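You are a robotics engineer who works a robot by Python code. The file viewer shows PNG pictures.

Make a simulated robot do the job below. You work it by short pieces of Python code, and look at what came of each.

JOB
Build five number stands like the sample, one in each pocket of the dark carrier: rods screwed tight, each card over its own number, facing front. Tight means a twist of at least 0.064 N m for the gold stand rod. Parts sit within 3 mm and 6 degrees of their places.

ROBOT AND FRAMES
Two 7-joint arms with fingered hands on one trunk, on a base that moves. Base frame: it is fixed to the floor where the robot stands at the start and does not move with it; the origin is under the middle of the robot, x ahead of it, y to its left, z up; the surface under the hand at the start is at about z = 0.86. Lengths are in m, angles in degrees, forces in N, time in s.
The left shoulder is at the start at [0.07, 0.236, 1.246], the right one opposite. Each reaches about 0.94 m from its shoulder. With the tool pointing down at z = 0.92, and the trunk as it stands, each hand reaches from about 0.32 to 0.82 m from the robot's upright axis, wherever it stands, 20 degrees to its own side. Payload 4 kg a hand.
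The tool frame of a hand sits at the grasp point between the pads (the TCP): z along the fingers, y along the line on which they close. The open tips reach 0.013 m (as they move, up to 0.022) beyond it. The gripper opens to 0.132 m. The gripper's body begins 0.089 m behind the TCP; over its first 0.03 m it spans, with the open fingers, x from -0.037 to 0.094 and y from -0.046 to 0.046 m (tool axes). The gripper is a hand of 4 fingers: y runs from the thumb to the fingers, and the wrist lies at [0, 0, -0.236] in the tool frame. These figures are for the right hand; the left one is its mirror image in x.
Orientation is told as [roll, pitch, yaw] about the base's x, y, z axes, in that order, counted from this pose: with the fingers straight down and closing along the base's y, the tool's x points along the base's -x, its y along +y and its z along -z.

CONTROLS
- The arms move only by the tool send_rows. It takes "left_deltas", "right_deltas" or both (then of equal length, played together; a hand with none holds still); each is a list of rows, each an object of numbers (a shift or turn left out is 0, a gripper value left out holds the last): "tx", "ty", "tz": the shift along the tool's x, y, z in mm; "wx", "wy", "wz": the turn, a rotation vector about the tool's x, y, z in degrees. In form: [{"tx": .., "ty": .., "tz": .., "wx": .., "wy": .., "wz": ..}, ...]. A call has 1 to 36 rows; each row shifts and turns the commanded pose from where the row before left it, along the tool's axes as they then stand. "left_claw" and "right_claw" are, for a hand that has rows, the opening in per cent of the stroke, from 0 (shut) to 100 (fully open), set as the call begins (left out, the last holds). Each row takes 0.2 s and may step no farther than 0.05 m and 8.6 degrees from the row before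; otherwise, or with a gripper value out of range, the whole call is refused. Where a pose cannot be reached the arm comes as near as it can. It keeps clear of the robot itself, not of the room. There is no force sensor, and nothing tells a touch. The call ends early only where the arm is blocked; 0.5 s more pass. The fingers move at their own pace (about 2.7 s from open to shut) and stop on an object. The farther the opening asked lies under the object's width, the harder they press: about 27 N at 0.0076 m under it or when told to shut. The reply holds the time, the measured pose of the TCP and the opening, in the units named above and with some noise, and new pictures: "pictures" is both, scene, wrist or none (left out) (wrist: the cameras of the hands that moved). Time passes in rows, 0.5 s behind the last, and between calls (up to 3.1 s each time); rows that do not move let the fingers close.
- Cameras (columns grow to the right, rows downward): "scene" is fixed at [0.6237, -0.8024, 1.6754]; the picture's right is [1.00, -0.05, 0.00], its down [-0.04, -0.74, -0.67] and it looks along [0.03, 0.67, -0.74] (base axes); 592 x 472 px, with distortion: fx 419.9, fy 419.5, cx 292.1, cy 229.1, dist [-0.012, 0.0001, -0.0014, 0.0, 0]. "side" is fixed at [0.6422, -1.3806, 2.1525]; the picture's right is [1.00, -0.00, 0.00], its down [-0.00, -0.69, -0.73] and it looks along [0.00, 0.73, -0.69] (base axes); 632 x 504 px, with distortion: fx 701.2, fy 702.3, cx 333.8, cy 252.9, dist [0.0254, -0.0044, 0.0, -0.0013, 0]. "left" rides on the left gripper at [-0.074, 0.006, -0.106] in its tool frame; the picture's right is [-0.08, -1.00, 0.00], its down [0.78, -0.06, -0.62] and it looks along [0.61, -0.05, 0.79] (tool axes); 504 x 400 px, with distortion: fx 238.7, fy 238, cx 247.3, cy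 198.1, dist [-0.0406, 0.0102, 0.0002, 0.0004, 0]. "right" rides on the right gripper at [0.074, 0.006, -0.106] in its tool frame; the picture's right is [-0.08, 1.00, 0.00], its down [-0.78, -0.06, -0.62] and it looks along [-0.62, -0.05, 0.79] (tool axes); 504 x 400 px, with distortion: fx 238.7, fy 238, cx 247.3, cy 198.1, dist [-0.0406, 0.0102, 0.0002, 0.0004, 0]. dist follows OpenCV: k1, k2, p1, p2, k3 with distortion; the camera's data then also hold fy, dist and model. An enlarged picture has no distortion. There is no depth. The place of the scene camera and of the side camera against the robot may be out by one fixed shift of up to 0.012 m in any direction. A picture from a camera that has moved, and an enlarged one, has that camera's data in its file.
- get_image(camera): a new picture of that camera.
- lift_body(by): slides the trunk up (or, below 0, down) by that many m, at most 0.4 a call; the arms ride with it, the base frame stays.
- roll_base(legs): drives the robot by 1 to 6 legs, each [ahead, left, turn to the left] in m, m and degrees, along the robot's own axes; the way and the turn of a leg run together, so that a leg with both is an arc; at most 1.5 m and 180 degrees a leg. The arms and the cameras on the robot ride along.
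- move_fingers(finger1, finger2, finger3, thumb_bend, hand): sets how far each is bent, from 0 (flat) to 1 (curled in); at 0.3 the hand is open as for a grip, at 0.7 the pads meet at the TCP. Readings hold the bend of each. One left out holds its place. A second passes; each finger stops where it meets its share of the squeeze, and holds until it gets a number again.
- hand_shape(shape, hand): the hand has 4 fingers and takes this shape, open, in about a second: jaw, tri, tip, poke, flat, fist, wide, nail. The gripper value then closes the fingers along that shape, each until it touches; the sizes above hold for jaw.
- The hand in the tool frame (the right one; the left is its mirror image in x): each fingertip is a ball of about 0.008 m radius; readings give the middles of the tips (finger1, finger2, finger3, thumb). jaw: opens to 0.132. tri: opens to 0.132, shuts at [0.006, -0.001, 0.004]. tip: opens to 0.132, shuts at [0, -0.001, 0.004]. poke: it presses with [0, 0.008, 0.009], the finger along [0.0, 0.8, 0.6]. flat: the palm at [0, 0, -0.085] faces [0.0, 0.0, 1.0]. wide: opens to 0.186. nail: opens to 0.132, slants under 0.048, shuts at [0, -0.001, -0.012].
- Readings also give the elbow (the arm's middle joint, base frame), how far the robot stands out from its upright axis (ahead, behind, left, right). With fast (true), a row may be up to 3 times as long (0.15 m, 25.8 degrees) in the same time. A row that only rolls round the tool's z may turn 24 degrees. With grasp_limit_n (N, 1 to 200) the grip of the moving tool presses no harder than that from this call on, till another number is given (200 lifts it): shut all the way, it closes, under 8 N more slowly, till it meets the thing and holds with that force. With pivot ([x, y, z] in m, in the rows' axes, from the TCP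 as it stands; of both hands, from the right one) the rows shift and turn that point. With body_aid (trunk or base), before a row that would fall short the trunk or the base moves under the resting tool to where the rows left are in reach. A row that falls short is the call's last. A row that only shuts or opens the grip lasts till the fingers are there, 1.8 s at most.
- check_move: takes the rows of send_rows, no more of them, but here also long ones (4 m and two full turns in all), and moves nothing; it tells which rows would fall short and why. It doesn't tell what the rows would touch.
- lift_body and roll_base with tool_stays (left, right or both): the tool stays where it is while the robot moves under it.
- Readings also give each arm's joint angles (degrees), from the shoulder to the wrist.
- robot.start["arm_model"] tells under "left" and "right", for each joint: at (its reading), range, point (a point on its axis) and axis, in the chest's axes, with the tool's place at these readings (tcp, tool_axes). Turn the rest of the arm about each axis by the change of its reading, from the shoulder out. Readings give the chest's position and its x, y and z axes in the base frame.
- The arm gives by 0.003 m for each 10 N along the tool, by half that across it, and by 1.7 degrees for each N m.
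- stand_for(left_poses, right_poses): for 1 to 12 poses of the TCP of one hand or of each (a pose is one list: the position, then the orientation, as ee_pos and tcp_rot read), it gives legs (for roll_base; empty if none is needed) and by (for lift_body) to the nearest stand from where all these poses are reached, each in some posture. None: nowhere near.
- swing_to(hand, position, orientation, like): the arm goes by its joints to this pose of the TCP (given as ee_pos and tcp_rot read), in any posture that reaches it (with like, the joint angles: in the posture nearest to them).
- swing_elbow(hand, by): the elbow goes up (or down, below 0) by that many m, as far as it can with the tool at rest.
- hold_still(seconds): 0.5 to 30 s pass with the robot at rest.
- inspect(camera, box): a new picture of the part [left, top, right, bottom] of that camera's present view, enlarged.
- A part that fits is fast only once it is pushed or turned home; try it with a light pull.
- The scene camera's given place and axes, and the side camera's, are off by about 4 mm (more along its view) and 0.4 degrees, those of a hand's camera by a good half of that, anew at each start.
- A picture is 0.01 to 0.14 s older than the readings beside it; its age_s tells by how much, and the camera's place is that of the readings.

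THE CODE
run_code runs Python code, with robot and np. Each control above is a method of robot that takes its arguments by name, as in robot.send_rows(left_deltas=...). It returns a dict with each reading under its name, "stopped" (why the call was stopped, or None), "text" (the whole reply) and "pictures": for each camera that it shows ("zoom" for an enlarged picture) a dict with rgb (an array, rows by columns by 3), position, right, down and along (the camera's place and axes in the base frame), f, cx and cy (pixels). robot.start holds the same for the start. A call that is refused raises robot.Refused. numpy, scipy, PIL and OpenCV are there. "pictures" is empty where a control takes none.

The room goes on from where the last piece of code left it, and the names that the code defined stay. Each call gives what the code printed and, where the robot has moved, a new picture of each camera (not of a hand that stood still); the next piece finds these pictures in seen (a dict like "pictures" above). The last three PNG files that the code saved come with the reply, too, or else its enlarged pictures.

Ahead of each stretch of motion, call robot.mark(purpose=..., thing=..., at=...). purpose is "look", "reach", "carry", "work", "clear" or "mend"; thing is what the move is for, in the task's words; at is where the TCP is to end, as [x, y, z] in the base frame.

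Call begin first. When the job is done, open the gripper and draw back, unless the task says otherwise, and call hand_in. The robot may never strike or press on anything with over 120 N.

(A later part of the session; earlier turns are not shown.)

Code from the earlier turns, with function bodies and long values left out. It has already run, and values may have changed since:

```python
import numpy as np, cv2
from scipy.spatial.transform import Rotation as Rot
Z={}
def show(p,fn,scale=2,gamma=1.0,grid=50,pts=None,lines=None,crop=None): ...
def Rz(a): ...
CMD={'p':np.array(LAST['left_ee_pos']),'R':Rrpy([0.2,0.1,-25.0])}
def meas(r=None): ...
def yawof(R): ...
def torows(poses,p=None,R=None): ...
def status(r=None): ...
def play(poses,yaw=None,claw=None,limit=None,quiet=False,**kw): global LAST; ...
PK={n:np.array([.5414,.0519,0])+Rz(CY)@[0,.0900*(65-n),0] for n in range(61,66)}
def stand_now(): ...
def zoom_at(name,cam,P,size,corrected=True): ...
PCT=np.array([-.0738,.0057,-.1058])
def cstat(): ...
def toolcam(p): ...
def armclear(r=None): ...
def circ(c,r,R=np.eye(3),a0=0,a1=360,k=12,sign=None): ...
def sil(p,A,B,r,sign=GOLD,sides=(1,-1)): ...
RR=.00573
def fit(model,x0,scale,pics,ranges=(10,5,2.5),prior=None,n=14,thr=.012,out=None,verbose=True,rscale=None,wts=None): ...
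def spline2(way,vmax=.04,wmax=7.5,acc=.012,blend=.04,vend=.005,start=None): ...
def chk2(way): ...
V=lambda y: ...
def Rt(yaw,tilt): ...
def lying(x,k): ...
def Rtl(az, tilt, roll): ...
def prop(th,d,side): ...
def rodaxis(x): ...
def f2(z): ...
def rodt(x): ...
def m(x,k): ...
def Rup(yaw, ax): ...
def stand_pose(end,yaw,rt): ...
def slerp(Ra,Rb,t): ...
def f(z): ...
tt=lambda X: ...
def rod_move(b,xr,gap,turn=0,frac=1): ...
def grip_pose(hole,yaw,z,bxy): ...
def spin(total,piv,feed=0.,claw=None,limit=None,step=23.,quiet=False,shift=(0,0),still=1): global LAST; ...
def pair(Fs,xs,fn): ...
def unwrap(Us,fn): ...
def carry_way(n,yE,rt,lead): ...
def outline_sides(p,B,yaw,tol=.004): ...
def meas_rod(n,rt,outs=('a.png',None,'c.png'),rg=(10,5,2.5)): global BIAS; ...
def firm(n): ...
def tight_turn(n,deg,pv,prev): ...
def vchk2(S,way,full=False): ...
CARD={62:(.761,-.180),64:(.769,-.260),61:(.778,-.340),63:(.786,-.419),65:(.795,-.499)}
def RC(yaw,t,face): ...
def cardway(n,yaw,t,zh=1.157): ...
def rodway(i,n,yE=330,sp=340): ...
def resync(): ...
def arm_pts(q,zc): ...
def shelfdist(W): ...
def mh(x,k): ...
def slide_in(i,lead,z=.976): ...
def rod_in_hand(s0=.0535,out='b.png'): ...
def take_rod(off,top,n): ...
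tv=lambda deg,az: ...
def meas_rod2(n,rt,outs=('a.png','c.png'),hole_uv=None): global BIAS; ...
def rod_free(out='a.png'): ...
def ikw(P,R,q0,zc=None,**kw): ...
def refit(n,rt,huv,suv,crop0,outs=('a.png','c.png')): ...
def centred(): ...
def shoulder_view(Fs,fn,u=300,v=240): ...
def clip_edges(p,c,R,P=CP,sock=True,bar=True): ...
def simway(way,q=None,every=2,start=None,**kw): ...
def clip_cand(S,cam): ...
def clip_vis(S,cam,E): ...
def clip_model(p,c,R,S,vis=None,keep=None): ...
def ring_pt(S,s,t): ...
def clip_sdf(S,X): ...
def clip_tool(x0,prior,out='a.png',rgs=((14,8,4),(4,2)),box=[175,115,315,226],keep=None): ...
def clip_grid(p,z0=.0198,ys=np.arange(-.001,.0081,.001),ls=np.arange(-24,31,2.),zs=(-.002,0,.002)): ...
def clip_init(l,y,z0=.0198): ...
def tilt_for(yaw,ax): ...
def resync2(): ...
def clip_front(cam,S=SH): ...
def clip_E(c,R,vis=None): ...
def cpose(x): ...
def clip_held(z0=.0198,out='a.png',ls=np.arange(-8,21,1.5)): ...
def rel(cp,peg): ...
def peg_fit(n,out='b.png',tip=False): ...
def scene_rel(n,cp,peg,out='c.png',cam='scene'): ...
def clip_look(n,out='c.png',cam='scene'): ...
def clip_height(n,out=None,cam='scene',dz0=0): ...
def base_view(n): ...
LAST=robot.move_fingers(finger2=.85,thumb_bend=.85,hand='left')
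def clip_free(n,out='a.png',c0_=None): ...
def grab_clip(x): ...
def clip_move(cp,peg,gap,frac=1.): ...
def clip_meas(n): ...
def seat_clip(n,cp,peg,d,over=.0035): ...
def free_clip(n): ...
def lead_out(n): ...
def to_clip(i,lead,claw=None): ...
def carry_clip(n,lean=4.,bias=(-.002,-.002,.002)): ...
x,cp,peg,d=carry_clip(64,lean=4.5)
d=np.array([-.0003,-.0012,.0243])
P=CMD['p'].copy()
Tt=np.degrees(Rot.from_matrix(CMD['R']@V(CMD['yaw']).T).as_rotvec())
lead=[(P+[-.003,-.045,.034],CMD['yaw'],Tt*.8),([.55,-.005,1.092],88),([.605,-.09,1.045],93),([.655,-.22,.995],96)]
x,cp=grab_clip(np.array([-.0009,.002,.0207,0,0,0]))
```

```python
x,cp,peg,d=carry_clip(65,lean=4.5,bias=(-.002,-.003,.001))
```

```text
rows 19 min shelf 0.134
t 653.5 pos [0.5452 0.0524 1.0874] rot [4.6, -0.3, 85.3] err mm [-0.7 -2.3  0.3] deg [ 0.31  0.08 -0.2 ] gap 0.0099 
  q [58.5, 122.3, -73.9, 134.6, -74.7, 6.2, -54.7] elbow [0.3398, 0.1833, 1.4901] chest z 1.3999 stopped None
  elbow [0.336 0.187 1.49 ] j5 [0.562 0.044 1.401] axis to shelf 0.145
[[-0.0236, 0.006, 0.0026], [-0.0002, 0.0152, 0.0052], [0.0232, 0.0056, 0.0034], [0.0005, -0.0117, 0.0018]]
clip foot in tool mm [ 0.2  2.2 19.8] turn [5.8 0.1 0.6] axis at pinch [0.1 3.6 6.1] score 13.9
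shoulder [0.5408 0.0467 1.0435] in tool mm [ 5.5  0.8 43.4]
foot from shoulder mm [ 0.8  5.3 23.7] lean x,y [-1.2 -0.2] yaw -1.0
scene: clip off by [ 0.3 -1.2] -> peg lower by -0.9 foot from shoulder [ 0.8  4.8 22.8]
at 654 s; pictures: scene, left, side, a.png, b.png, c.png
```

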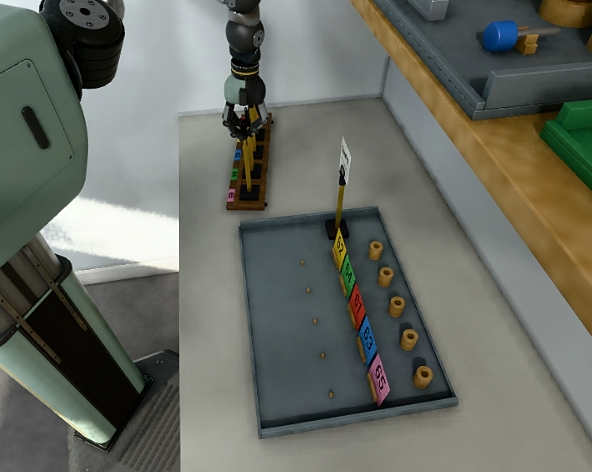

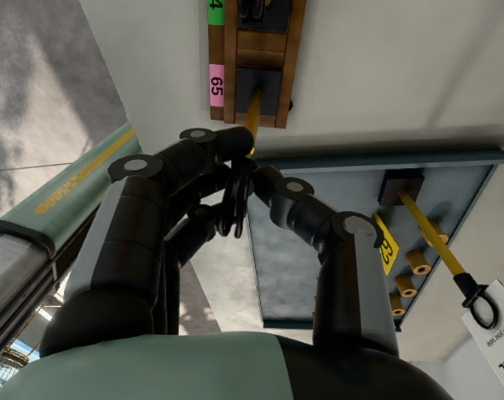

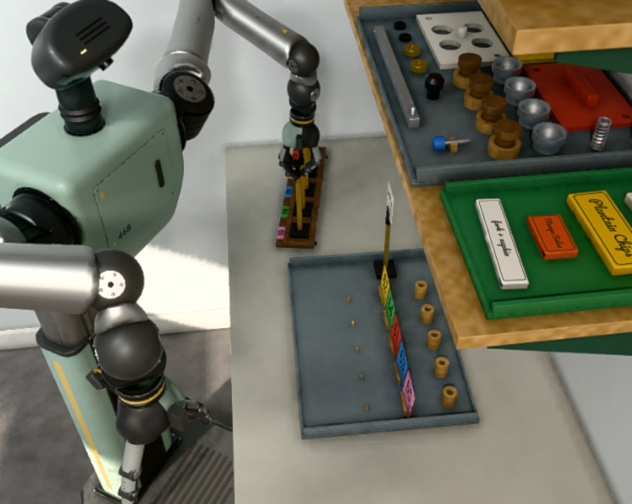

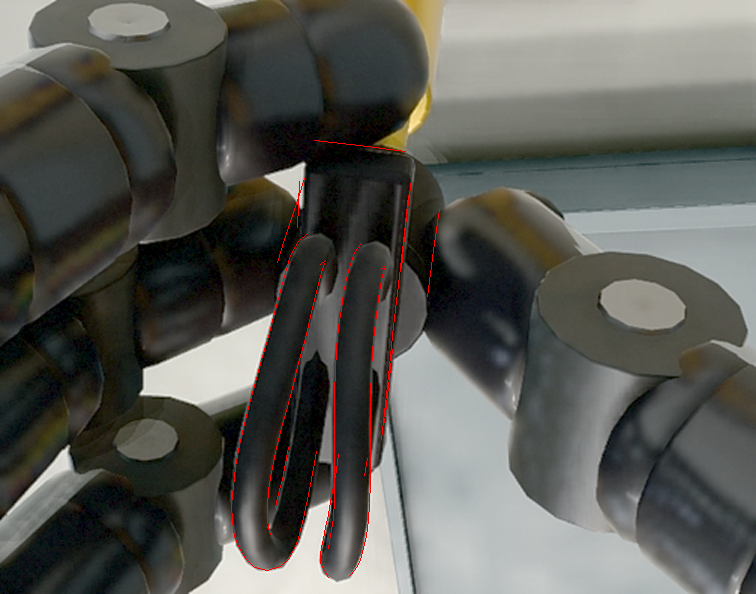

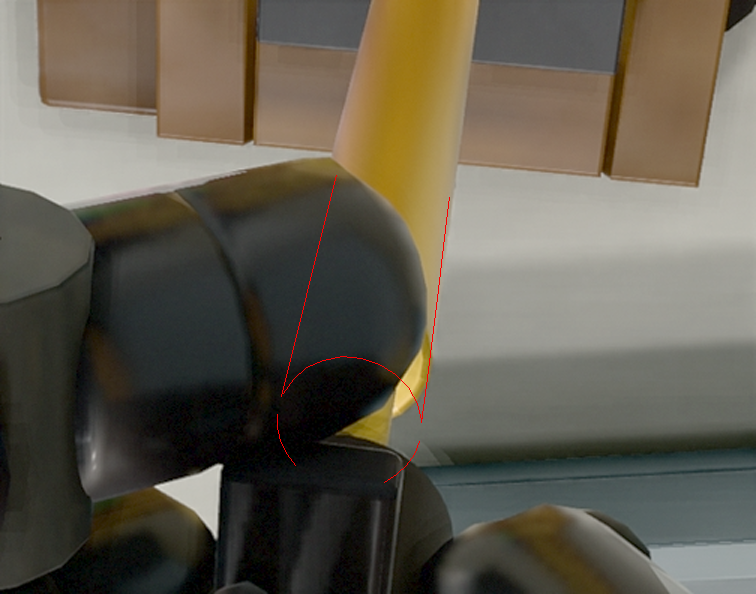

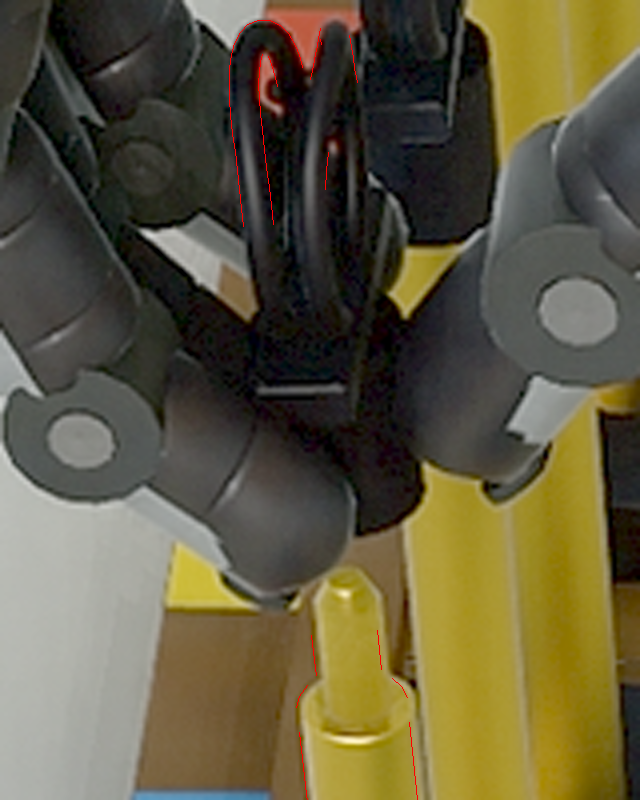

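```python
o=peg[0]+np.array([-.006,-.0003,0]); peg=(o,peg[1]); q=toolcam(Z['lb2']); up=peg[1]; v=PCT-o; v-=up*(v@up); v/=np.linalg.norm(v); Ra=np.c_[v,np.cross(up,v),up]
show(q,'b.png',scale=1.5,gamma=.6,grid=0,lines=[np.array(e[:2]) for e in circ(o,RR,Ra,k=24)+sil(q,o-up*.05,o,RR)])
rel(cp,peg); d=scene_rel(65,cp,peg)
```

```text
foot from shoulder mm [ 0.1 -0.6 23.7] lean x,y [-1.2 -0.2] yaw -1.0
scene: clip off by [1.6 2.6] -> peg lower by 1.9 foot from shoulder [ 0.2  0.3 25.7]
at 654 s; pictures: b.png, c.png
```

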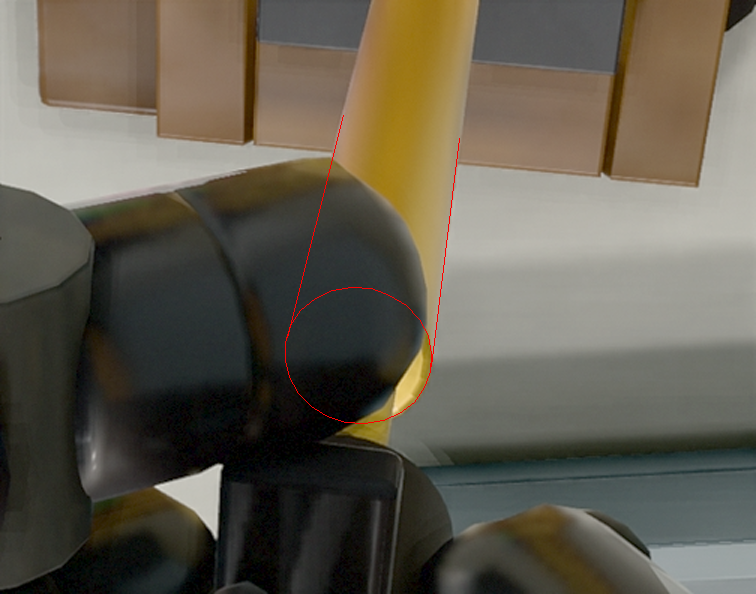

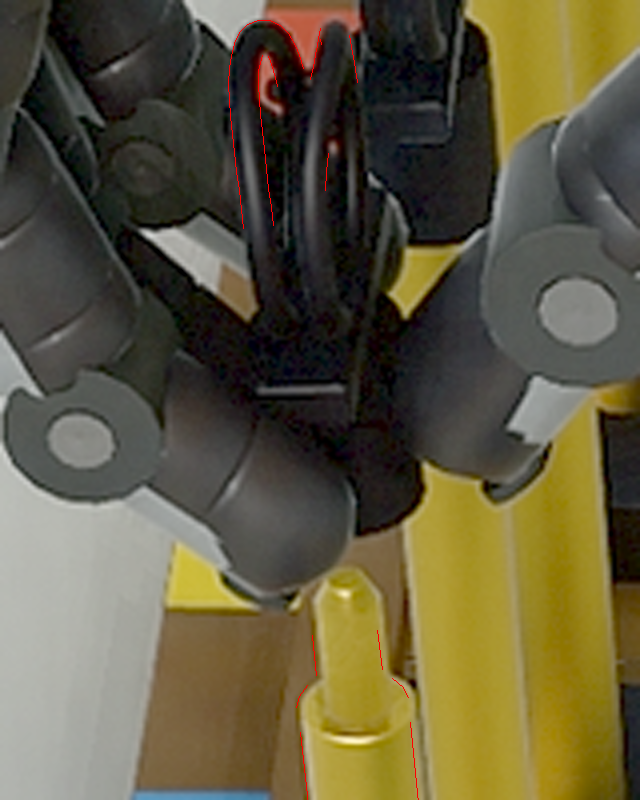

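```python
h=seat_clip(65,cp,peg,np.array([.0007,0,.0253])); x,cp=clip_held(z0=.0185,out='b.png')
if abs(h+.0015)<.0009: x,cp=free_clip(65)
```

```text
t 655.4 pos [0.5444 0.0522 1.0594] rot [5.7, 0.1, 85.6] err mm [-1.2 -2.2  2.4] deg [ 0.18  0.02 -0.17] gap 0.01 
  q [49.4, 120.7, -74.5, 132.7, -66.2, 4.3, -54.6] elbow [0.3574, 0.1791, 1.5065] chest z 1.3999 stopped None
[[-0.0236, 0.006, 0.0026], [-0.0002, 0.0152, 0.0052], [0.0232, 0.0056, 0.0034], [0.0005, -0.0117, 0.0018]]
clip 65 rod x [0.3] ring top dx 0.5 dz -1.79
clip foot in tool mm [ 0.5  2.  19.1] turn [ 5.5 -0.8  1. ] axis at pinch [0.7 3.3 6.1] score 14.1
clip 65 rod x [1.2] ring top dx -0.1 dz -1.33
clip foot in tool mm [-0.   1.7 17.9] turn [ 5.7  0.3 -6.8]
  world yaw 2.4 foot [0.5404 0.0504 1.0409]
at 657 s; pictures: scene, left, side, b.png, c.png, a.png
```

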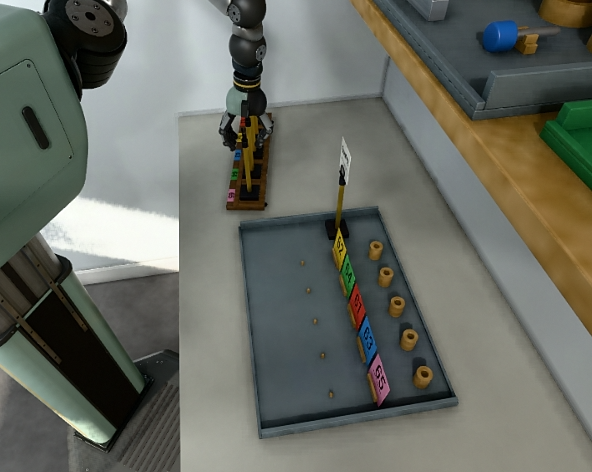

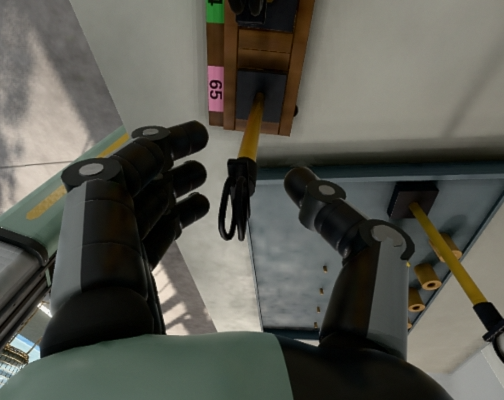

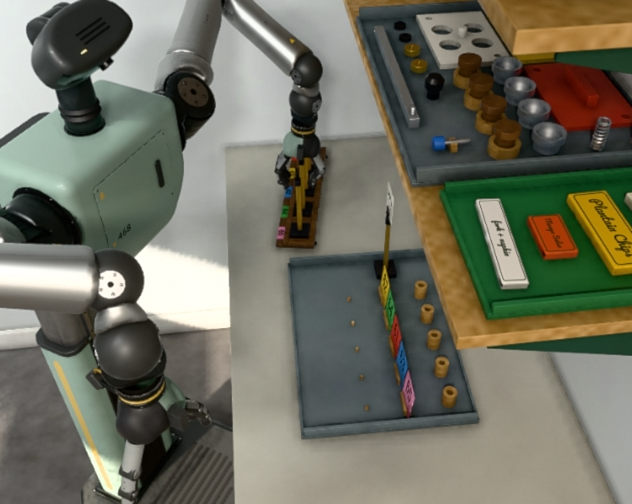

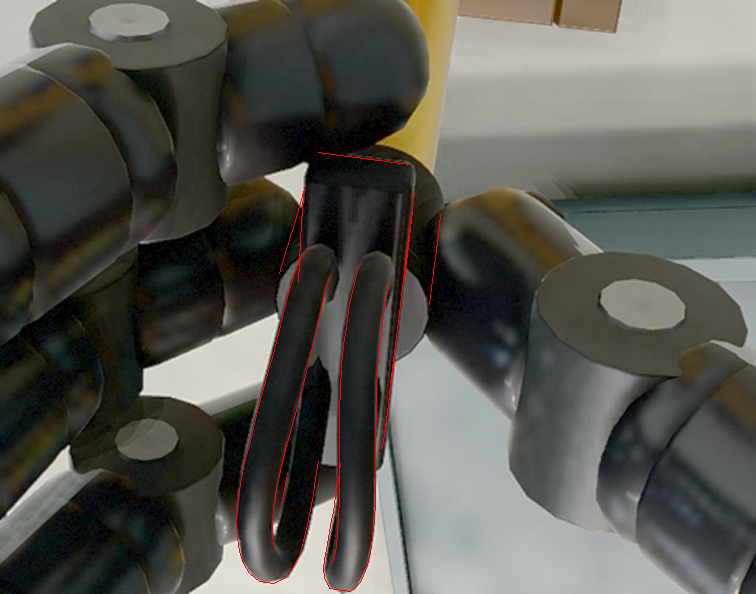

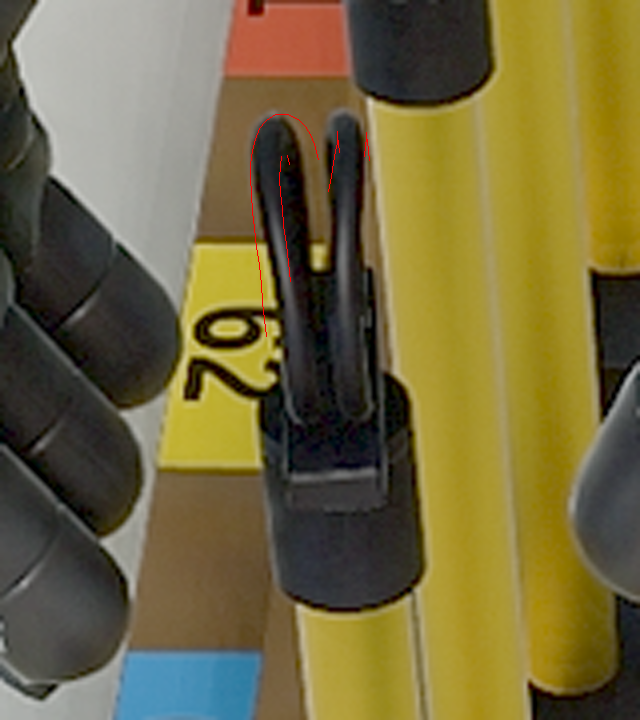

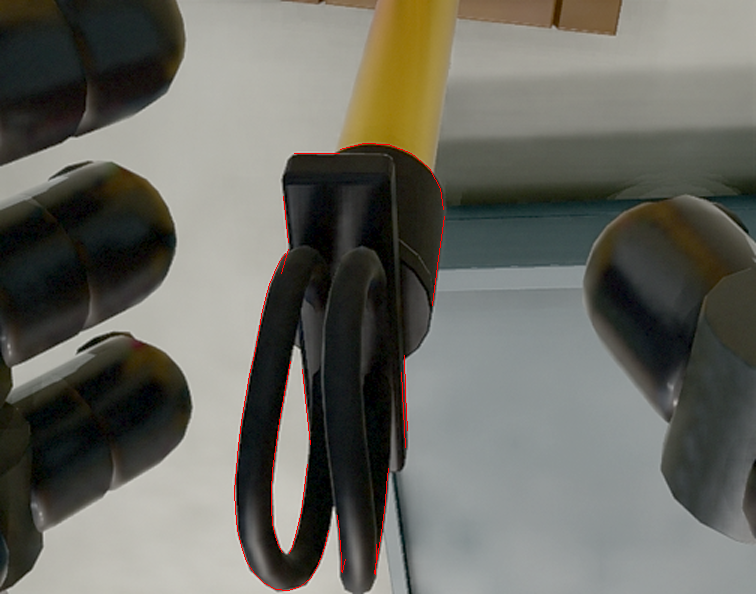

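```python
c0,H0=stand_now()
def sim2(way,q,start,every=0,zc=None,**kw):
    poses=spline2(way,start=start,**kw); q=np.array(q,float); best=(9,None); emax=0
    for i,(Pp,R) in enumerate(poses):
        q,e=ikw(Pp,R,q,zc); W,_,_=arm_pts(q,zc or c0[2]); s=shelfdist(W); emax=max(emax,e)
        if s<best[0]: best=(round(s,3),Pp.round(2))
        if every and (i%every==0 or i==len(poses)-1): print('  ',Pp.round(3),'elbow',W[3].round(2),round(s,3),q.round(0),round(e,4))
    return q,best,round(emax,4),len(poses)
def cway(n,t):
    c=np.array(CARD[n]); k=PK[n]; Ra=RC(90,t,5.8); Rb=RC(90,t,-4.3); Rm=RC(90,t/2,0)
    go_=[([.545,-.02,1.075],RC(90,0,0)),([.63,-.14,1.02],Rm),([c[0]-.02,c[1]+.01,.99],Ra),([c[0],c[1],.975],Ra),([c[0],c[1],.9155],Ra)]
    carry=[([c[0],c[1],.955],Ra),([c[0]-.07,c[1]+.03,.975],Ra),([.63,-.10,1.05],Ra),([.575,-.02,1.14],Rb),([k[0]-.002,min(k[1]-.01,.05),1.162],Rb),([k[0],k[1],1.16],Rb),([k[0],k[1],1.118],Rb)]
    return go_,carry
q0=LAST['left_joint angles']
for n in (61,62,63,64,65):
    for t in (0,15,30):
        a,b_=cway(n,t); q,ba,ea,_=sim2(a,q0,None); q2,bb,eb,_=sim2(b_,q,a[-1])
        print(n,t,'pick',ba,ea,q.round(0),'| place',bb,eb,q2.round(0),'|',chk2(a+b_)[:110])
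```

```text
61 0 pick (np.float64(0.154), array([ 0.69, -0.23,  1.01])) 0.0081 [ 73.  38. -93.  78. -74. -10. -20.] | place (np.float64(0.061), array([0.57, 0.39, 1.16])) 0.0242 [  46.  115.  -84.   57.  -69.   34. -121.] | row 1, 9, 10, 11, 12 (row 1: joint 4, 5 at its end (1 is at the shoulder); short by 0.009 m and 1.0 degrees; a
61 15 pick (np.float64(0.096), array([ 0.69, -0.23,  1.01])) 0.0392 [  84.   21. -117.   66.  -75.    3.  -12.] | place (np.float64(0.076), array([ 0.64, -0.13,  1.04])) 0.2917 [  44.  125.  -85.   81.  -55.   15. -102.] | row 1, 2, 3, 4, 5, 6, 7, 8, 9, 10, 11 (row 1: joint 4, 5 at its end (1 is at the shoulder); short by 0.009 m a
61 30 pick (np.float64(0.056), array([ 0.67, -0.2 ,  1.01])) 0.0665 [  83.   -0. -140.   44.  -79.   24.  -15.] | place (np.float64(0.036), array([ 0.63, -0.1 ,  1.05])) 0.9243 [ 39. 129. -86.  96. -47.  -5. -91.] | row 1, 3, 4, 5, 6, 7, 8, 9, 10, 11 (row 1: joint 4, 5 at its end (1 is at the shoulder); short by 0.009 m and 
62 0 pick (np.float64(0.162), array([0.55, 0.04, 1.06])) 0.0072 [ 62.  61. -83.  92. -73. -14. -31.] | place (np.float64(0.081), array([0.56, 0.3 , 1.16])) 0.0128 [  55.  127.  -83.   86.  -69.   21. -105.] | row 1, 8, 9, 10, 11, 12 (row 1: joint 4, 5 at its end (1 is at the shoulder); short by 0.009 m and 1.0 degrees
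62 15 pick (np.float64(0.103), array([ 0.74, -0.17,  0.99])) 0.0385 [  86.   46. -119.   88.  -73.   -6.  -16.] | place (np.float64(0.087), array([ 0.63, -0.1 ,  1.05])) 0.2938 [ 47. 132. -82. 102. -59.   6. -90.] | row 1, 2, 5, 6, 9, 10, 11 (row 1: joint 4, 5 at its end (1 is at the shoulder); short by 0.009 m and 1.0 degre
62 30 pick (np.float64(0.062), array([ 0.66, -0.15,  1.01])) 0.0677 [  90.   28. -135.   78.  -76.    4.   -9.] | place (np.float64(0.021), array([0.56, 0.08, 1.16])) 0.9179 [ 10. 136. -77. 115. -31.  -6. -69.] | row 1, 3, 4, 5, 6, 7, 9, 10, 11 (row 1: joint 4, 5 at its end (1 is at the shoulder); short by 0.009 m and 1.0
63 0 pick (np.float64(0.15), array([ 0.7 , -0.27,  1.01])) 0.0084 [ 75.  24. -96.  64. -73.  -7. -19.] | place (np.float64(0.102), array([0.55, 0.21, 1.16])) 0.0229 [ 59. 132. -80. 107. -71.  15. -90.] | row 1, 9, 10, 11, 12 (row 1: joint 4, 5 at its end (1 is at the shoulder); short by 0.009 m and 1.0 degrees; a
63 15 pick (np.float64(0.094), array([ 0.68, -0.24,  1.01])) 0.0406 [  82.    4. -121.   44.  -77.   12.  -17.] | place (np.float64(0.028), array([0.55, 0.05, 1.16])) 0.7627 [-47. 146. -83. 122.  35.   7. -46.] | row 1, 2, 3, 4, 5, 6, 7, 8, 9, 10, 11 (row 1: joint 4, 5 at its end (1 is at the shoulder); short by 0.009 m a
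63 30 pick (np.float64(0.055), array([ 0.66, -0.2 ,  1.01])) 0.2556 [  86.  -19. -146.   34.  -65.   62.   -6.] | place (np.float64(0.027), array([0.55, 0.17, 1.16])) 0.8337 [ -2. 142. -66. 130. -31. -11. -54.] | row 1, 3, 4, 5, 6, 7, 8, 9, 10, 11 (row 1: joint 4, 5 at its end (1 is at the shoulder); short by 0.009 m and 
64 0 pick (np.float64(0.161), array([ 0.69, -0.19,  1.01])) 0.0072 [ 69.  50. -89.  87. -74. -12. -24.] | place (np.float64(0.12), array([ 0.59, -0.04,  1.11])) 0.023 [ 62. 133. -76. 124. -73.  11. -74.] | row 1, 9, 10, 11, 12 (row 1: joint 4, 5 at its end (1 is at the shoulder); short by 0.009 m and 1.0 degrees; a
64 15 pick (np.float64(0.099), array([ 0.72, -0.22,  1.  ])) 0.0344 [  85.   34. -117.   79.  -75.   -2.  -13.] | place (np.float64(0.028), array([0.55, 0.14, 1.14])) 0.7695 [  4. 146. -64. 136. -28.   2. -53.] | row 1, 2, 3, 4, 5, 6, 7, 9, 10, 11 (row 1: joint 4, 5 at its end (1 is at the shoulder); short by 0.009 m and 
64 30 pick (np.float64(0.06), array([ 0.69, -0.19,  1.01])) 0.0721 [  87.   16. -134.   65.  -78.   11.  -10.] | place (np.float64(0.028), array([0.55, 0.14, 1.12])) 0.8844 [-65. 146. -44.  81.  83. 114. 171.] | row 1, 3, 4, 5, 6, 7, 8, 9, 10, 11, 12 (row 1: joint 4, 5 at its end (1 is at the shoulder); short by 0.009 m 
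65 0 pick (np.float64(0.147), array([ 0.69, -0.27,  1.01])) 0.0085 [  77.    7. -100.   41.  -72.    0.  -24.] | place (np.float64(0.12), array([ 0.59, -0.05,  1.11])) 0.021 [ 61. 128. -70. 139. -74.   9. -54.] | row 1, 9, 10, 11, 12 (row 1: joint 4, 5 at its end (1 is at the shoulder); short by 0.009 m and 1.0 degrees; a
65 15 pick (np.float64(0.093), array([ 0.69, -0.27,  1.01])) 0.1648 [  83.  -17. -146.   26.  -55.   56.    1.] | place (np.float64(0.013), array([0.56, 0.01, 1.15])) 0.5965 [-65. 146. -24.  93.  83. 114. 171.] | row 1, 2, 3, 4, 5, 6, 7, 8, 9, 10, 11, 12 (row 1: joint 4, 5 at its end (1 is at the shoulder); short by 0.009
65 30 pick (np.float64(0.054), array([ 0.66, -0.2 ,  1.01])) 0.4074 [  93.  -22. -146.   32.  -27.   83.   25.] | place (np.float64(0.033), array([ 0.64, -0.13,  1.04])) 0.7256 [  0. 120. -23. 143. -83. -10. -11.] | row 1, 3, 4, 5, 6, 7, 8, 9, 10, 11, 12 (row 1: joint 4, 5 at its end (1 is at the shoulder); short by 0.009 m
at 657 s; pictures: scene, side
```

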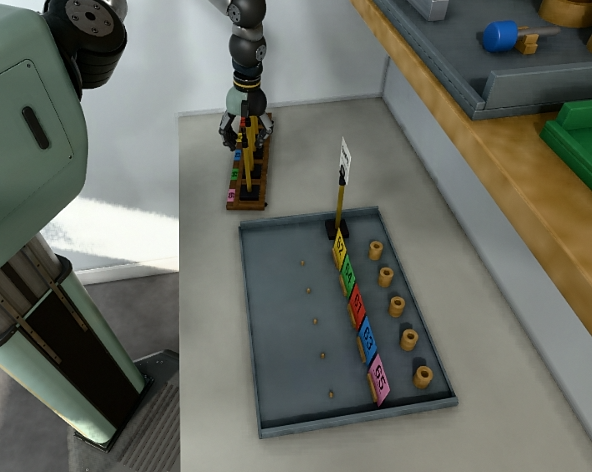

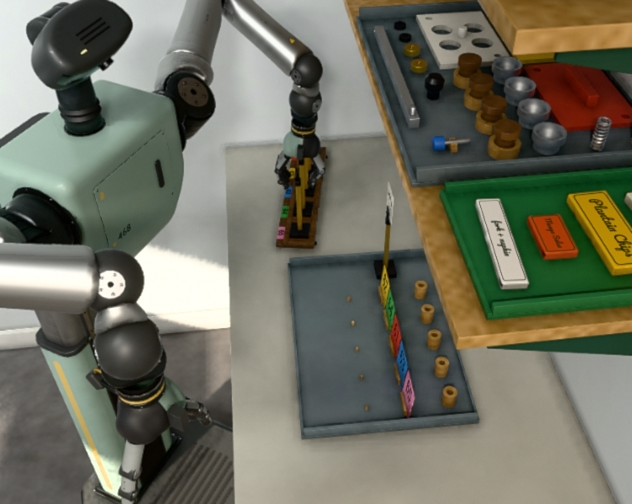

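```python
def RL(face,lean,yaw=270): return Rz(face)@Rot.from_rotvec([0,-np.radians(lean),0]).as_matrix()@V(yaw)   # lean>0: wrist toward -x
def cway(n,lean):
    c=np.array(CARD[n]); k=PK[n]; Ra=RL(5.8,lean); Rb=RL(-4.3,lean)
    go_=[([.555,-.02,1.11],V(230)),([.64,-.15,1.03],V(245)),([c[0]-.03,c[1]+.005,.99],RL(0,lean)),([c[0],c[1],.975],Ra),([c[0],c[1],.9155],Ra)]
    carry=[([c[0],c[1],.955],Ra),([c[0]-.07,c[1]+.01,.975],RL(0,lean)),([.635,-.13,1.04],V(250)),([.59,-.02,1.13],RL(-12,lean*.3)),([.555,.05,1.158],RL(-4.3,lean*.6))]+([([k[0],k[1]-.02,1.158],Rb)] if n<65 else [])+[([k[0],k[1],1.153],Rb),([k[0],k[1],1.118],Rb)]
    return go_,carry
keep=(c0.copy(),H0); st=(np.array([.545,-.03,1.075]),V(200))
for dx,zc in((0,1.40),(0,1.45),(-.05,1.40),(-.05,1.45),(-.08,1.42)):
    c0=keep[0]+[dx,0,0]; print('--',dx,zc)
    for n in (61,62,65):
        lean=12 if n<64 else 6; a,b_=cway(n,lean); qs,_=ikw(st[0],st[1],[60,120,-80,130,-70,0,60],zc); q,ba,ea,_=sim2(a,qs,st,zc=zc); q2,bb,eb,_=sim2(b_,q,a[-1],zc=zc)
        print(n,'pick',ba[0],ea,q.round(0),'| place',bb[0],bb[1],eb,q2.round(0))
c0,H0=keep
```

```text
-- 0 1.4
61 pick 0.142 0.0219 [ 69.  40. -90.  89. -73. -27. 166.] | place 0.115 [0.57 0.39 1.16] 0.0234 [ 64. 124. -91.  64. -64.  29.  59.]
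62 pick 0.142 0.0219 [ 63.  65. -88. 104. -65. -27. 154.] | place 0.125 [ 0.6  -0.03  1.12] 0.0228 [ 69. 135. -88.  91. -64.  18.  73.]
65 pick 0.142 0.0219 [ 76.  11. -98.  51. -71. -10. 162.] | place 0.12 [ 0.6  -0.05  1.11] 0.0274 [ 67. 133. -75. 142. -71.   4. 123.]
-- 0 1.45
61 pick 0.134 0.0001 [ 59.  38. -82.  82. -69. -33. 158.] | place 0.116 [ 0.59 -0.02  1.12] 0.0 [  65.  122. -100.   65.  -54.   30.   64.]
62 pick 0.134 0.0001 [ 52.  62. -82.  97. -59. -30. 148.] | place 0.115 [ 0.6  -0.03  1.12] 0.0 [ 69. 132. -97.  91. -56.  17.  74.]
65 pick 0.134 0.0001 [ 68.   7. -91.  40. -68. -17. 152.] | place 0.11 [ 0.59 -0.02  1.13] 0.0001 [ 74. 130. -89. 140. -70.  -5. 120.]
-- -0.05 1.4
61 pick 0.143 0.0325 [ 73.  37. -96.  78. -68. -21. 159.] | place 0.117 [0.57 0.39 1.16] 0.0377 [ 54. 117. -87.  59. -60.  34.  64.]
62 pick 0.143 0.0327 [ 70.  62. -95.  93. -62. -21. 149.] | place 0.124 [ 0.61 -0.06  1.1 ] 0.0396 [ 60. 128. -85.  87. -59.  22.  78.]
65 pick 0.143 0.0341 [  76.    1. -101.   26.  -69.   -1.  148.] | place 0.119 [ 0.6  -0.05  1.11] 0.0472 [ 58. 126. -69. 135. -68.   5. 125.]
-- -0.05 1.45
61 pick 0.136 0.0001 [ 60.  35. -80.  70. -67. -30. 148.] | place 0.117 [ 0.59 -0.02  1.12] 0.0001 [ 61. 115. -97.  58. -54.  33.  66.]
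62 pick 0.136 0.0001 [ 53.  58. -79.  86. -60. -26. 141.] | place 0.116 [ 0.6  -0.03  1.12] 0.0 [ 67. 125. -94.  86. -56.  18.  77.]
65 pick 0.136 0.0001 [  72.   -8. -134.   14.  -56.   27.  161.] | place 0.111 [ 0.59 -0.02  1.13] 0.0001 [ 71. 121. -85. 133. -70.  -4. 122.]
-- -0.08 1.42
61 pick 0.14 0.0211 [ 68.  34. -88.  67. -67. -23. 149.] | place 0.118 [0.57 0.39 1.16] 0.0288 [ 52. 111. -87.  53. -58.  35.  65.]
62 pick 0.14 0.0211 [ 63.  58. -86.  84. -62. -21. 142.] | place 0.12 [ 0.6  -0.03  1.12] 0.0266 [ 60. 123. -86.  83. -58.  21.  79.]
65 pick 0.14 0.0423 [  75.   -9. -146.   15.  -46.   42.  171.] | place 0.114 [ 0.6  -0.05  1.11] 0.0507 [ 55. 120. -69. 130. -67.   3. 125.]
at 657 s; pictures: none, as the robot has not moved
```

```python
def card_rect(c,R,W=.07,H=.08,trim=.06,t=0.):
    """c = middle of the bottom edge; R columns: normal, along, up"""
    Q=np.array(c)+np.array([[t,-W/2,0],[t,W/2,0],[t,W/2,H],[t,-W/2,H]])@R.T
    return [(Q[i]+(Q[(i+1)%4]-Q[i])*trim,Q[(i+1)%4]-(Q[(i+1)%4]-Q[i])*trim) for i in range(4)]
qs=[zoom_at('sc_g','scene',[*CARD[61],.91],.2),zoom_at('side_g','side',[*CARD[61],.91],.2)]
for q_,fn in zip(qs,('a.png','b.png')):
    show(q_,fn,scale=1.6,gamma=.8,grid=0,lines=[np.array(e) for n in CARD for e in card_rect([*CARD[n],.8665],Rz(5.8),trim=0)])
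q_=zoom_at('sc_g','scene',[.766,-.089,1.09],.15); show(q_,'c.png',scale=1.6,gamma=.8,grid=0)
```

```text
at 657 s; pictures: a.png, b.png, c.png
```

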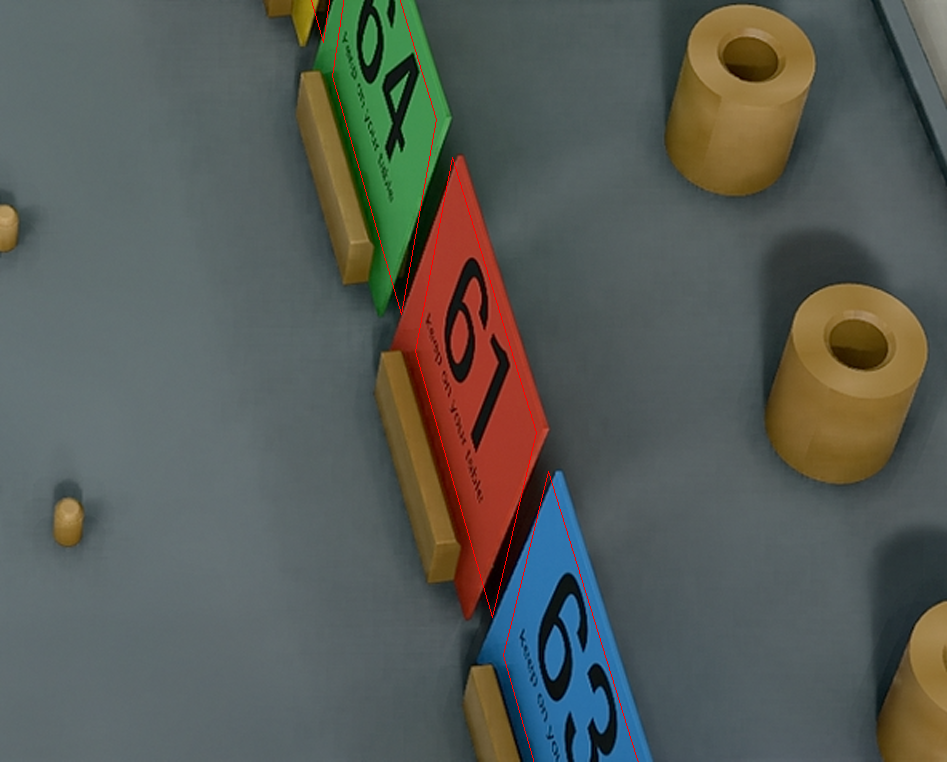

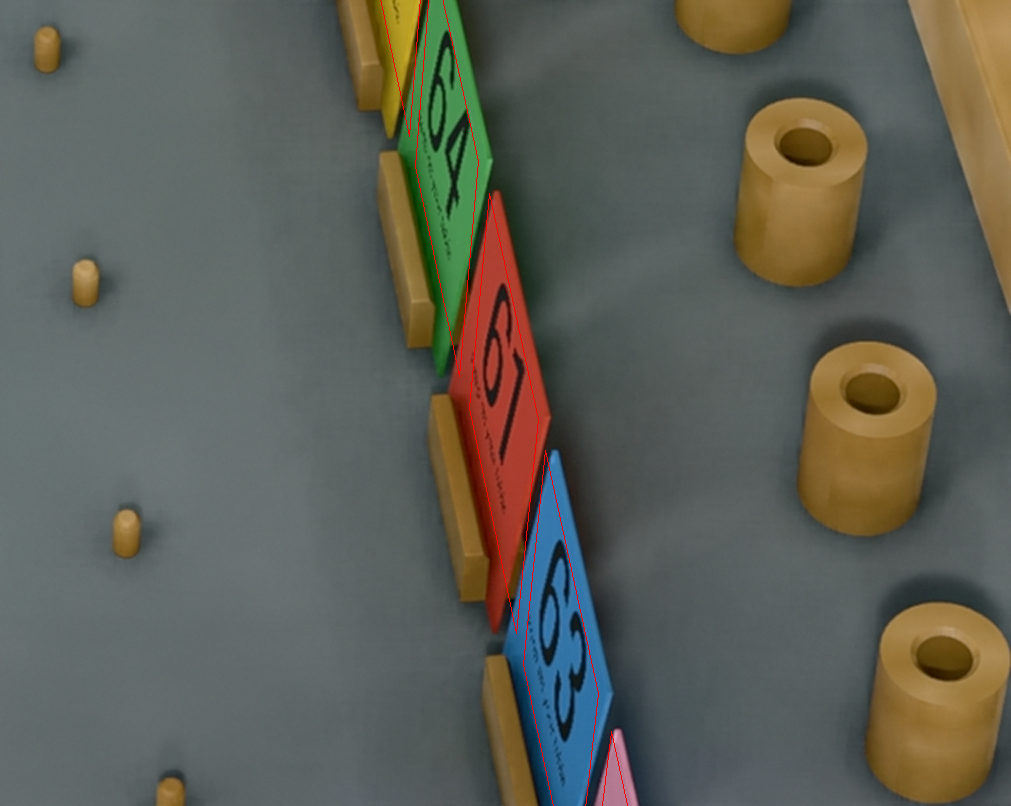

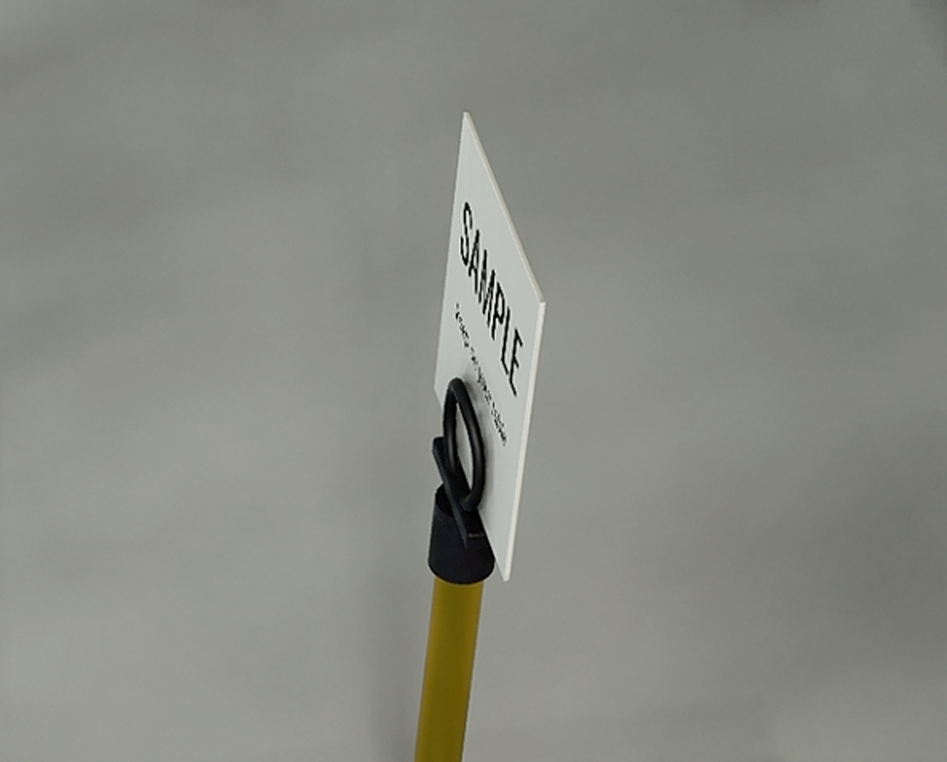

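```python
def Rcard(face,lean): return Rz(face)@Rot.from_rotvec([0,np.radians(lean),0]).as_matrix()   # lean>0: top toward +x
CARDP={}
for n in (61,62,63,64,65):
    qs=[zoom_at('sc_g','scene',[*CARD[n],.91],.13),zoom_at('side_g','side',[*CARD[n],.91],.13)]
    def m(x,k):
        R=Rcard(x[3],x[4]); c=np.array(x[:3]); A=card_rect(c,R,x[5],x[6],t=-.0007); B=card_rect(c,R,x[5],x[6],t=.0007)
        lo=A[0]; return qs[k],[B[2],B[3],A[1],(c+R@[-.0007,-x[5]/2+.001,0],c+R@[-.0007,-x[5]/2+.009,0])]
    x=fit(m,[CARD[n][0]-.0045,CARD[n][1]-.0005,.8662,5.8,5.3,.07,.08],[.001]*3+[1,1,.001,.001],qs,ranges=(7,4,2),prior=[.004,.004,.001,1,2,.001,.001],out=['a.png','b.png'] if n==61 else None)
    CARDP[n]=x; print(n,x.round(4))
```

```text
fit: n [(56, 56), (56, 56)] median px [np.float64(0.11), np.float64(0.2)]
61 [ 0.7724 -0.3395  0.8661  6.033   5.4305  0.07    0.0799]
  fit: n [(56, 56), (56, 56)] median px [np.float64(0.15), np.float64(0.23)]
62 [ 0.7558 -0.1794  0.8654  6.0081  5.4583  0.0701  0.0799]
  fit: n [(56, 56), (56, 56)] median px [np.float64(0.12), np.float64(0.17)]
63 [ 0.7808 -0.4192  0.866   6.0404  5.368   0.07    0.0798]
  fit: n [(56, 56), (56, 56)] median px [np.float64(0.12), np.float64(0.15)]
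64 [ 0.7641 -0.2594  0.8656  6.0026  5.4658  0.0699  0.0797]
  fit: n [(56, 56), (53, 56)] median px [np.float64(0.06), np.float64(0.1)]
65 [ 0.7891 -0.4991  0.866   5.9971  5.375   0.07    0.0801]
at 657 s; pictures: a.png, b.png
```

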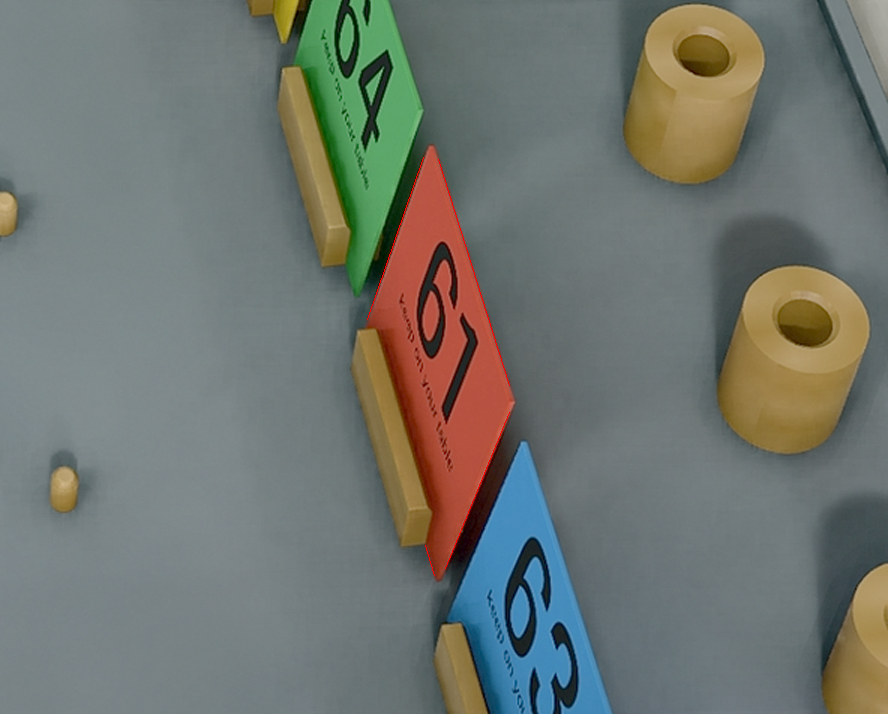

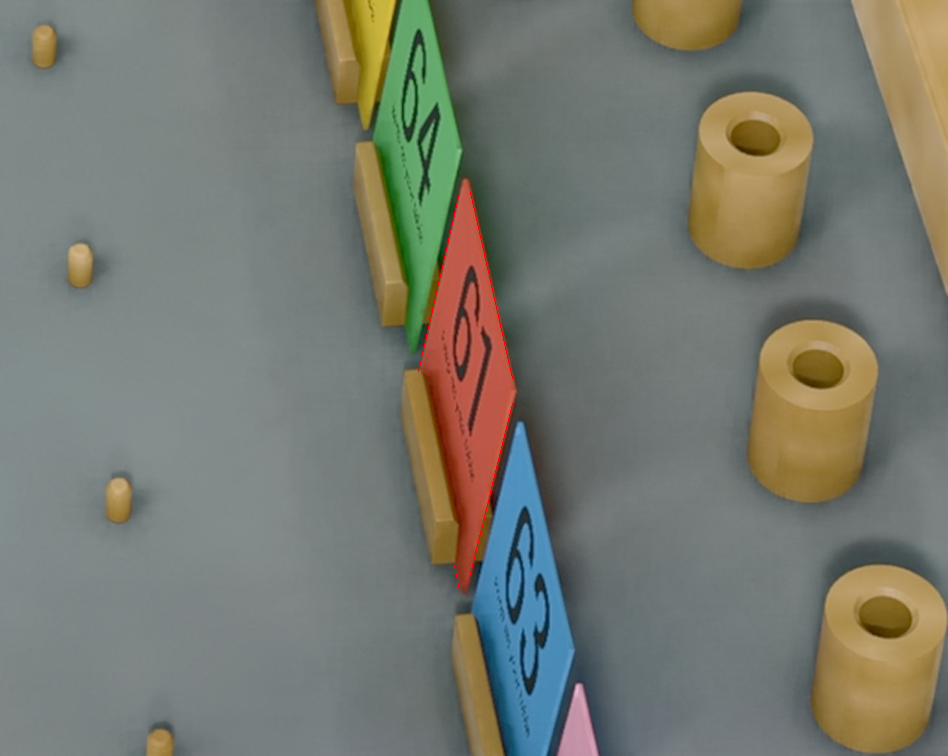

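```python
robot.mark(purpose='clear',thing='black card clip',at=[float(v) for v in CMD['p']+[0,0,.05]])
err0=meas(LAST)[0]-CMD['p']; z0=LAST['chest position'][2]
LAST=robot.lift_body(by=.05); print(LAST['stopped'],z0,LAST['chest position']); resync2(); status(); c0,H0=stand_now()
def grasp_pose(n,lean):
    x=CARDP[n]; Pp=x[:3]+Rcard(x[3],x[4])@[0,0,.05]; R=RL(x[3],lean); return Pp-R@[0,.0025,.0055],R
def go2(way,claw=None,limit=None,**kw):
    poses=spline2(way,**kw); c=robot.check_move(left_deltas=torows(poses[:36]))
    if 'every row is in reach' not in c['text']: print(c['text']); raise RuntimeError('not in reach')
    play(poses,claw=claw,limit=limit); CMD['yaw']=yawof(CMD['R'])%360
g,Rg=grasp_pose(61,6); P=CMD['p'].copy()
way=[(P+[.002,-.05,.008],V(100)),([.61,-.10,1.075],V(175)),([.70,-.24,1.015],V(245)),(g+[-.004,0,.075],Rg),(g+[0,0,.035],Rg),(g,Rg)]
print(sim2(way,LAST['left_joint angles'],None,every=3)); print(robot.check_move(left_deltas=torows(spline2(way)))['text'][:200])
```

```text
None 1.3998 [0.1659, -0.3361, 1.4507]
tcp [0.5453 0.0499 1.1074]
t 658.2 pos [0.5454 0.0517 1.1069] rot [5.7, 0.1, 85.6] err mm [ 0.1  1.8 -0.5] deg [ 0.05 -0.04 -0.06] gap 0.044 
  q [48.4, 120.6, -74.3, 132.6, -65.5, 4.2, -54.5] elbow [0.3611, 0.1796, 1.5566] chest z 1.4507 stopped None
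   [0.546 0.043 1.108] elbow [0.37 0.18 1.55] 0.125 [ 49. 120. -74. 134. -66.   3. -50.] 0.0
   [ 0.552 -0.007  1.112] elbow [0.38 0.18 1.54] 0.138 [ 51. 117. -71. 142. -66.  -3. -22.] 0.0
   [ 0.57  -0.036  1.101] elbow [0.42 0.18 1.51] 0.132 [ 50. 108. -68. 140. -70.  -5.   5.] 0.0
   [ 0.588 -0.064  1.089] elbow [0.46 0.17 1.48] 0.129 [ 50. 100. -66. 138. -74.  -7.  32.] 0.0
   [ 0.606 -0.094  1.078] elbow [0.49 0.16 1.45] 0.129 [ 50.  92. -65. 135. -79.  -9.  58.] 0.0
   [ 0.633 -0.135  1.06 ] elbow [0.54 0.13 1.41] 0.134 [ 54.  81. -67. 129. -83. -12.  83.] 0.0015
   [ 0.66  -0.178  1.042] elbow [0.58 0.09 1.39] 0.136 [ 63.  72. -78. 122. -83. -14. 107.] 0.0001
   [ 0.688 -0.221  1.023] elbow [0.61 0.05 1.38] 0.14 [ 65.  63. -80. 113. -83. -15. 129.] 0.0001
   [ 0.728 -0.279  1.007] elbow [ 0.63 -0.01  1.36] 0.152 [ 65.  52. -80. 101. -83. -19. 149.] 0.0
   [ 0.773 -0.339  0.97 ] elbow [ 0.65 -0.08  1.33] 0.172 [ 65.  40. -81.  85. -79. -24. 162.] 0.0
   [ 0.774 -0.339  0.921] elbow [ 0.64 -0.09  1.31] 0.192 [ 61.  37. -83.  78. -72. -25. 157.] 0.0
(array([ 60.9837,  37.4996, -82.8904,  78.45  , -71.7585, -25.3629, 156.8596]), (np.float64(0.125), array([0.55, 0.04, 1.11])), np.float64(0.0015), 31)
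every row is in reach
left fingertips at the last pose, as now bent (base frame): [[0.805, -0.356, 0.919], [0.804, -0.333, 0.919], [0.8, -0.31, 0.919], [0.743, -0.34, 0.914]]
at 658 s; pictures: scene, right, left, side
```

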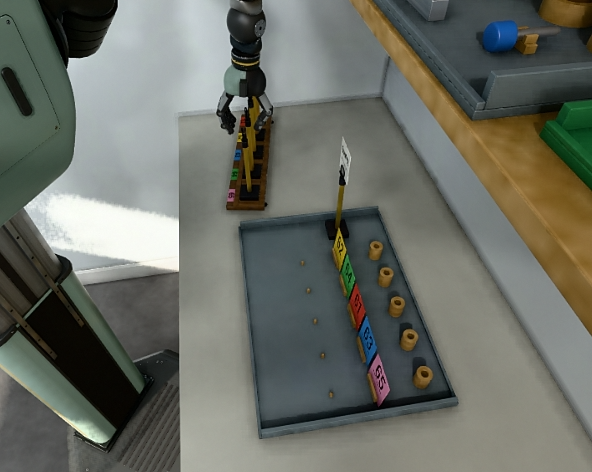

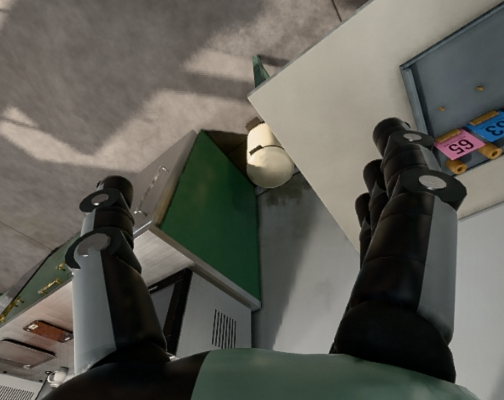

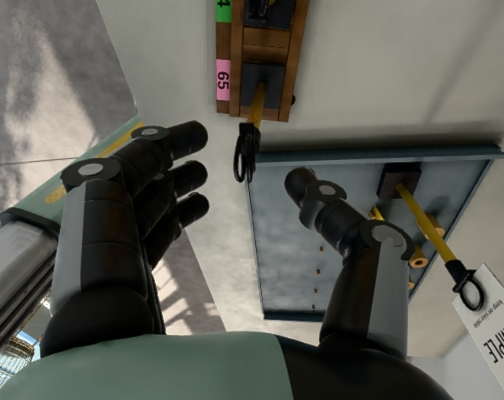

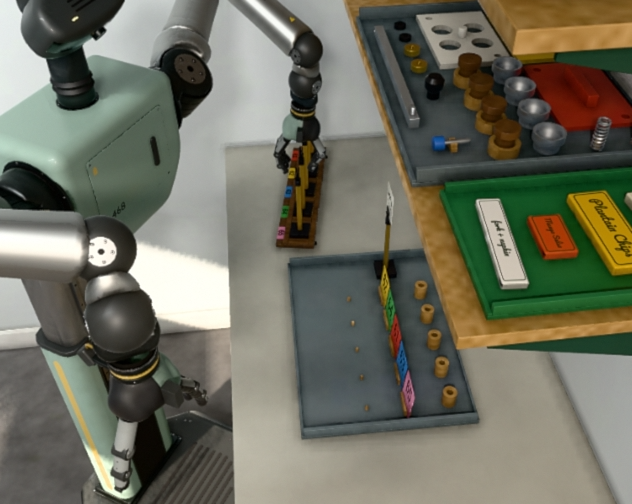

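```python
robot.mark(purpose='reach',thing='card 61',at=[float(v) for v in g])
go2(way,claw=30); armclear()
pl=robot.get_image(camera='left')['pictures']['left']; x=CARDP[61]
show(pl,'a.png',scale=2.4,gamma=.7,grid=0,lines=[np.array(e) for e in card_rect(x[:3],Rcard(x[3],x[4]),trim=0)])
```

```text
t 665.5 pos [ 0.7755 -0.3366  0.9208] rot [6.0, 0.4, -83.8] err mm [ 1.4  2.8 -0.3] deg [0.4  0.04 0.17] gap 0.0408 
  q [69.8, 38.1, -97.9, 81.3, -65.6, -18.5, 162.5] elbow [0.6514, -0.0935, 1.3465] chest z 1.452 stopped None
  elbow [ 0.654 -0.094  1.347] j5 [ 0.763 -0.329  1.234] axis to shelf 0.158
at 665 s; pictures: scene, left, side, a.png
```

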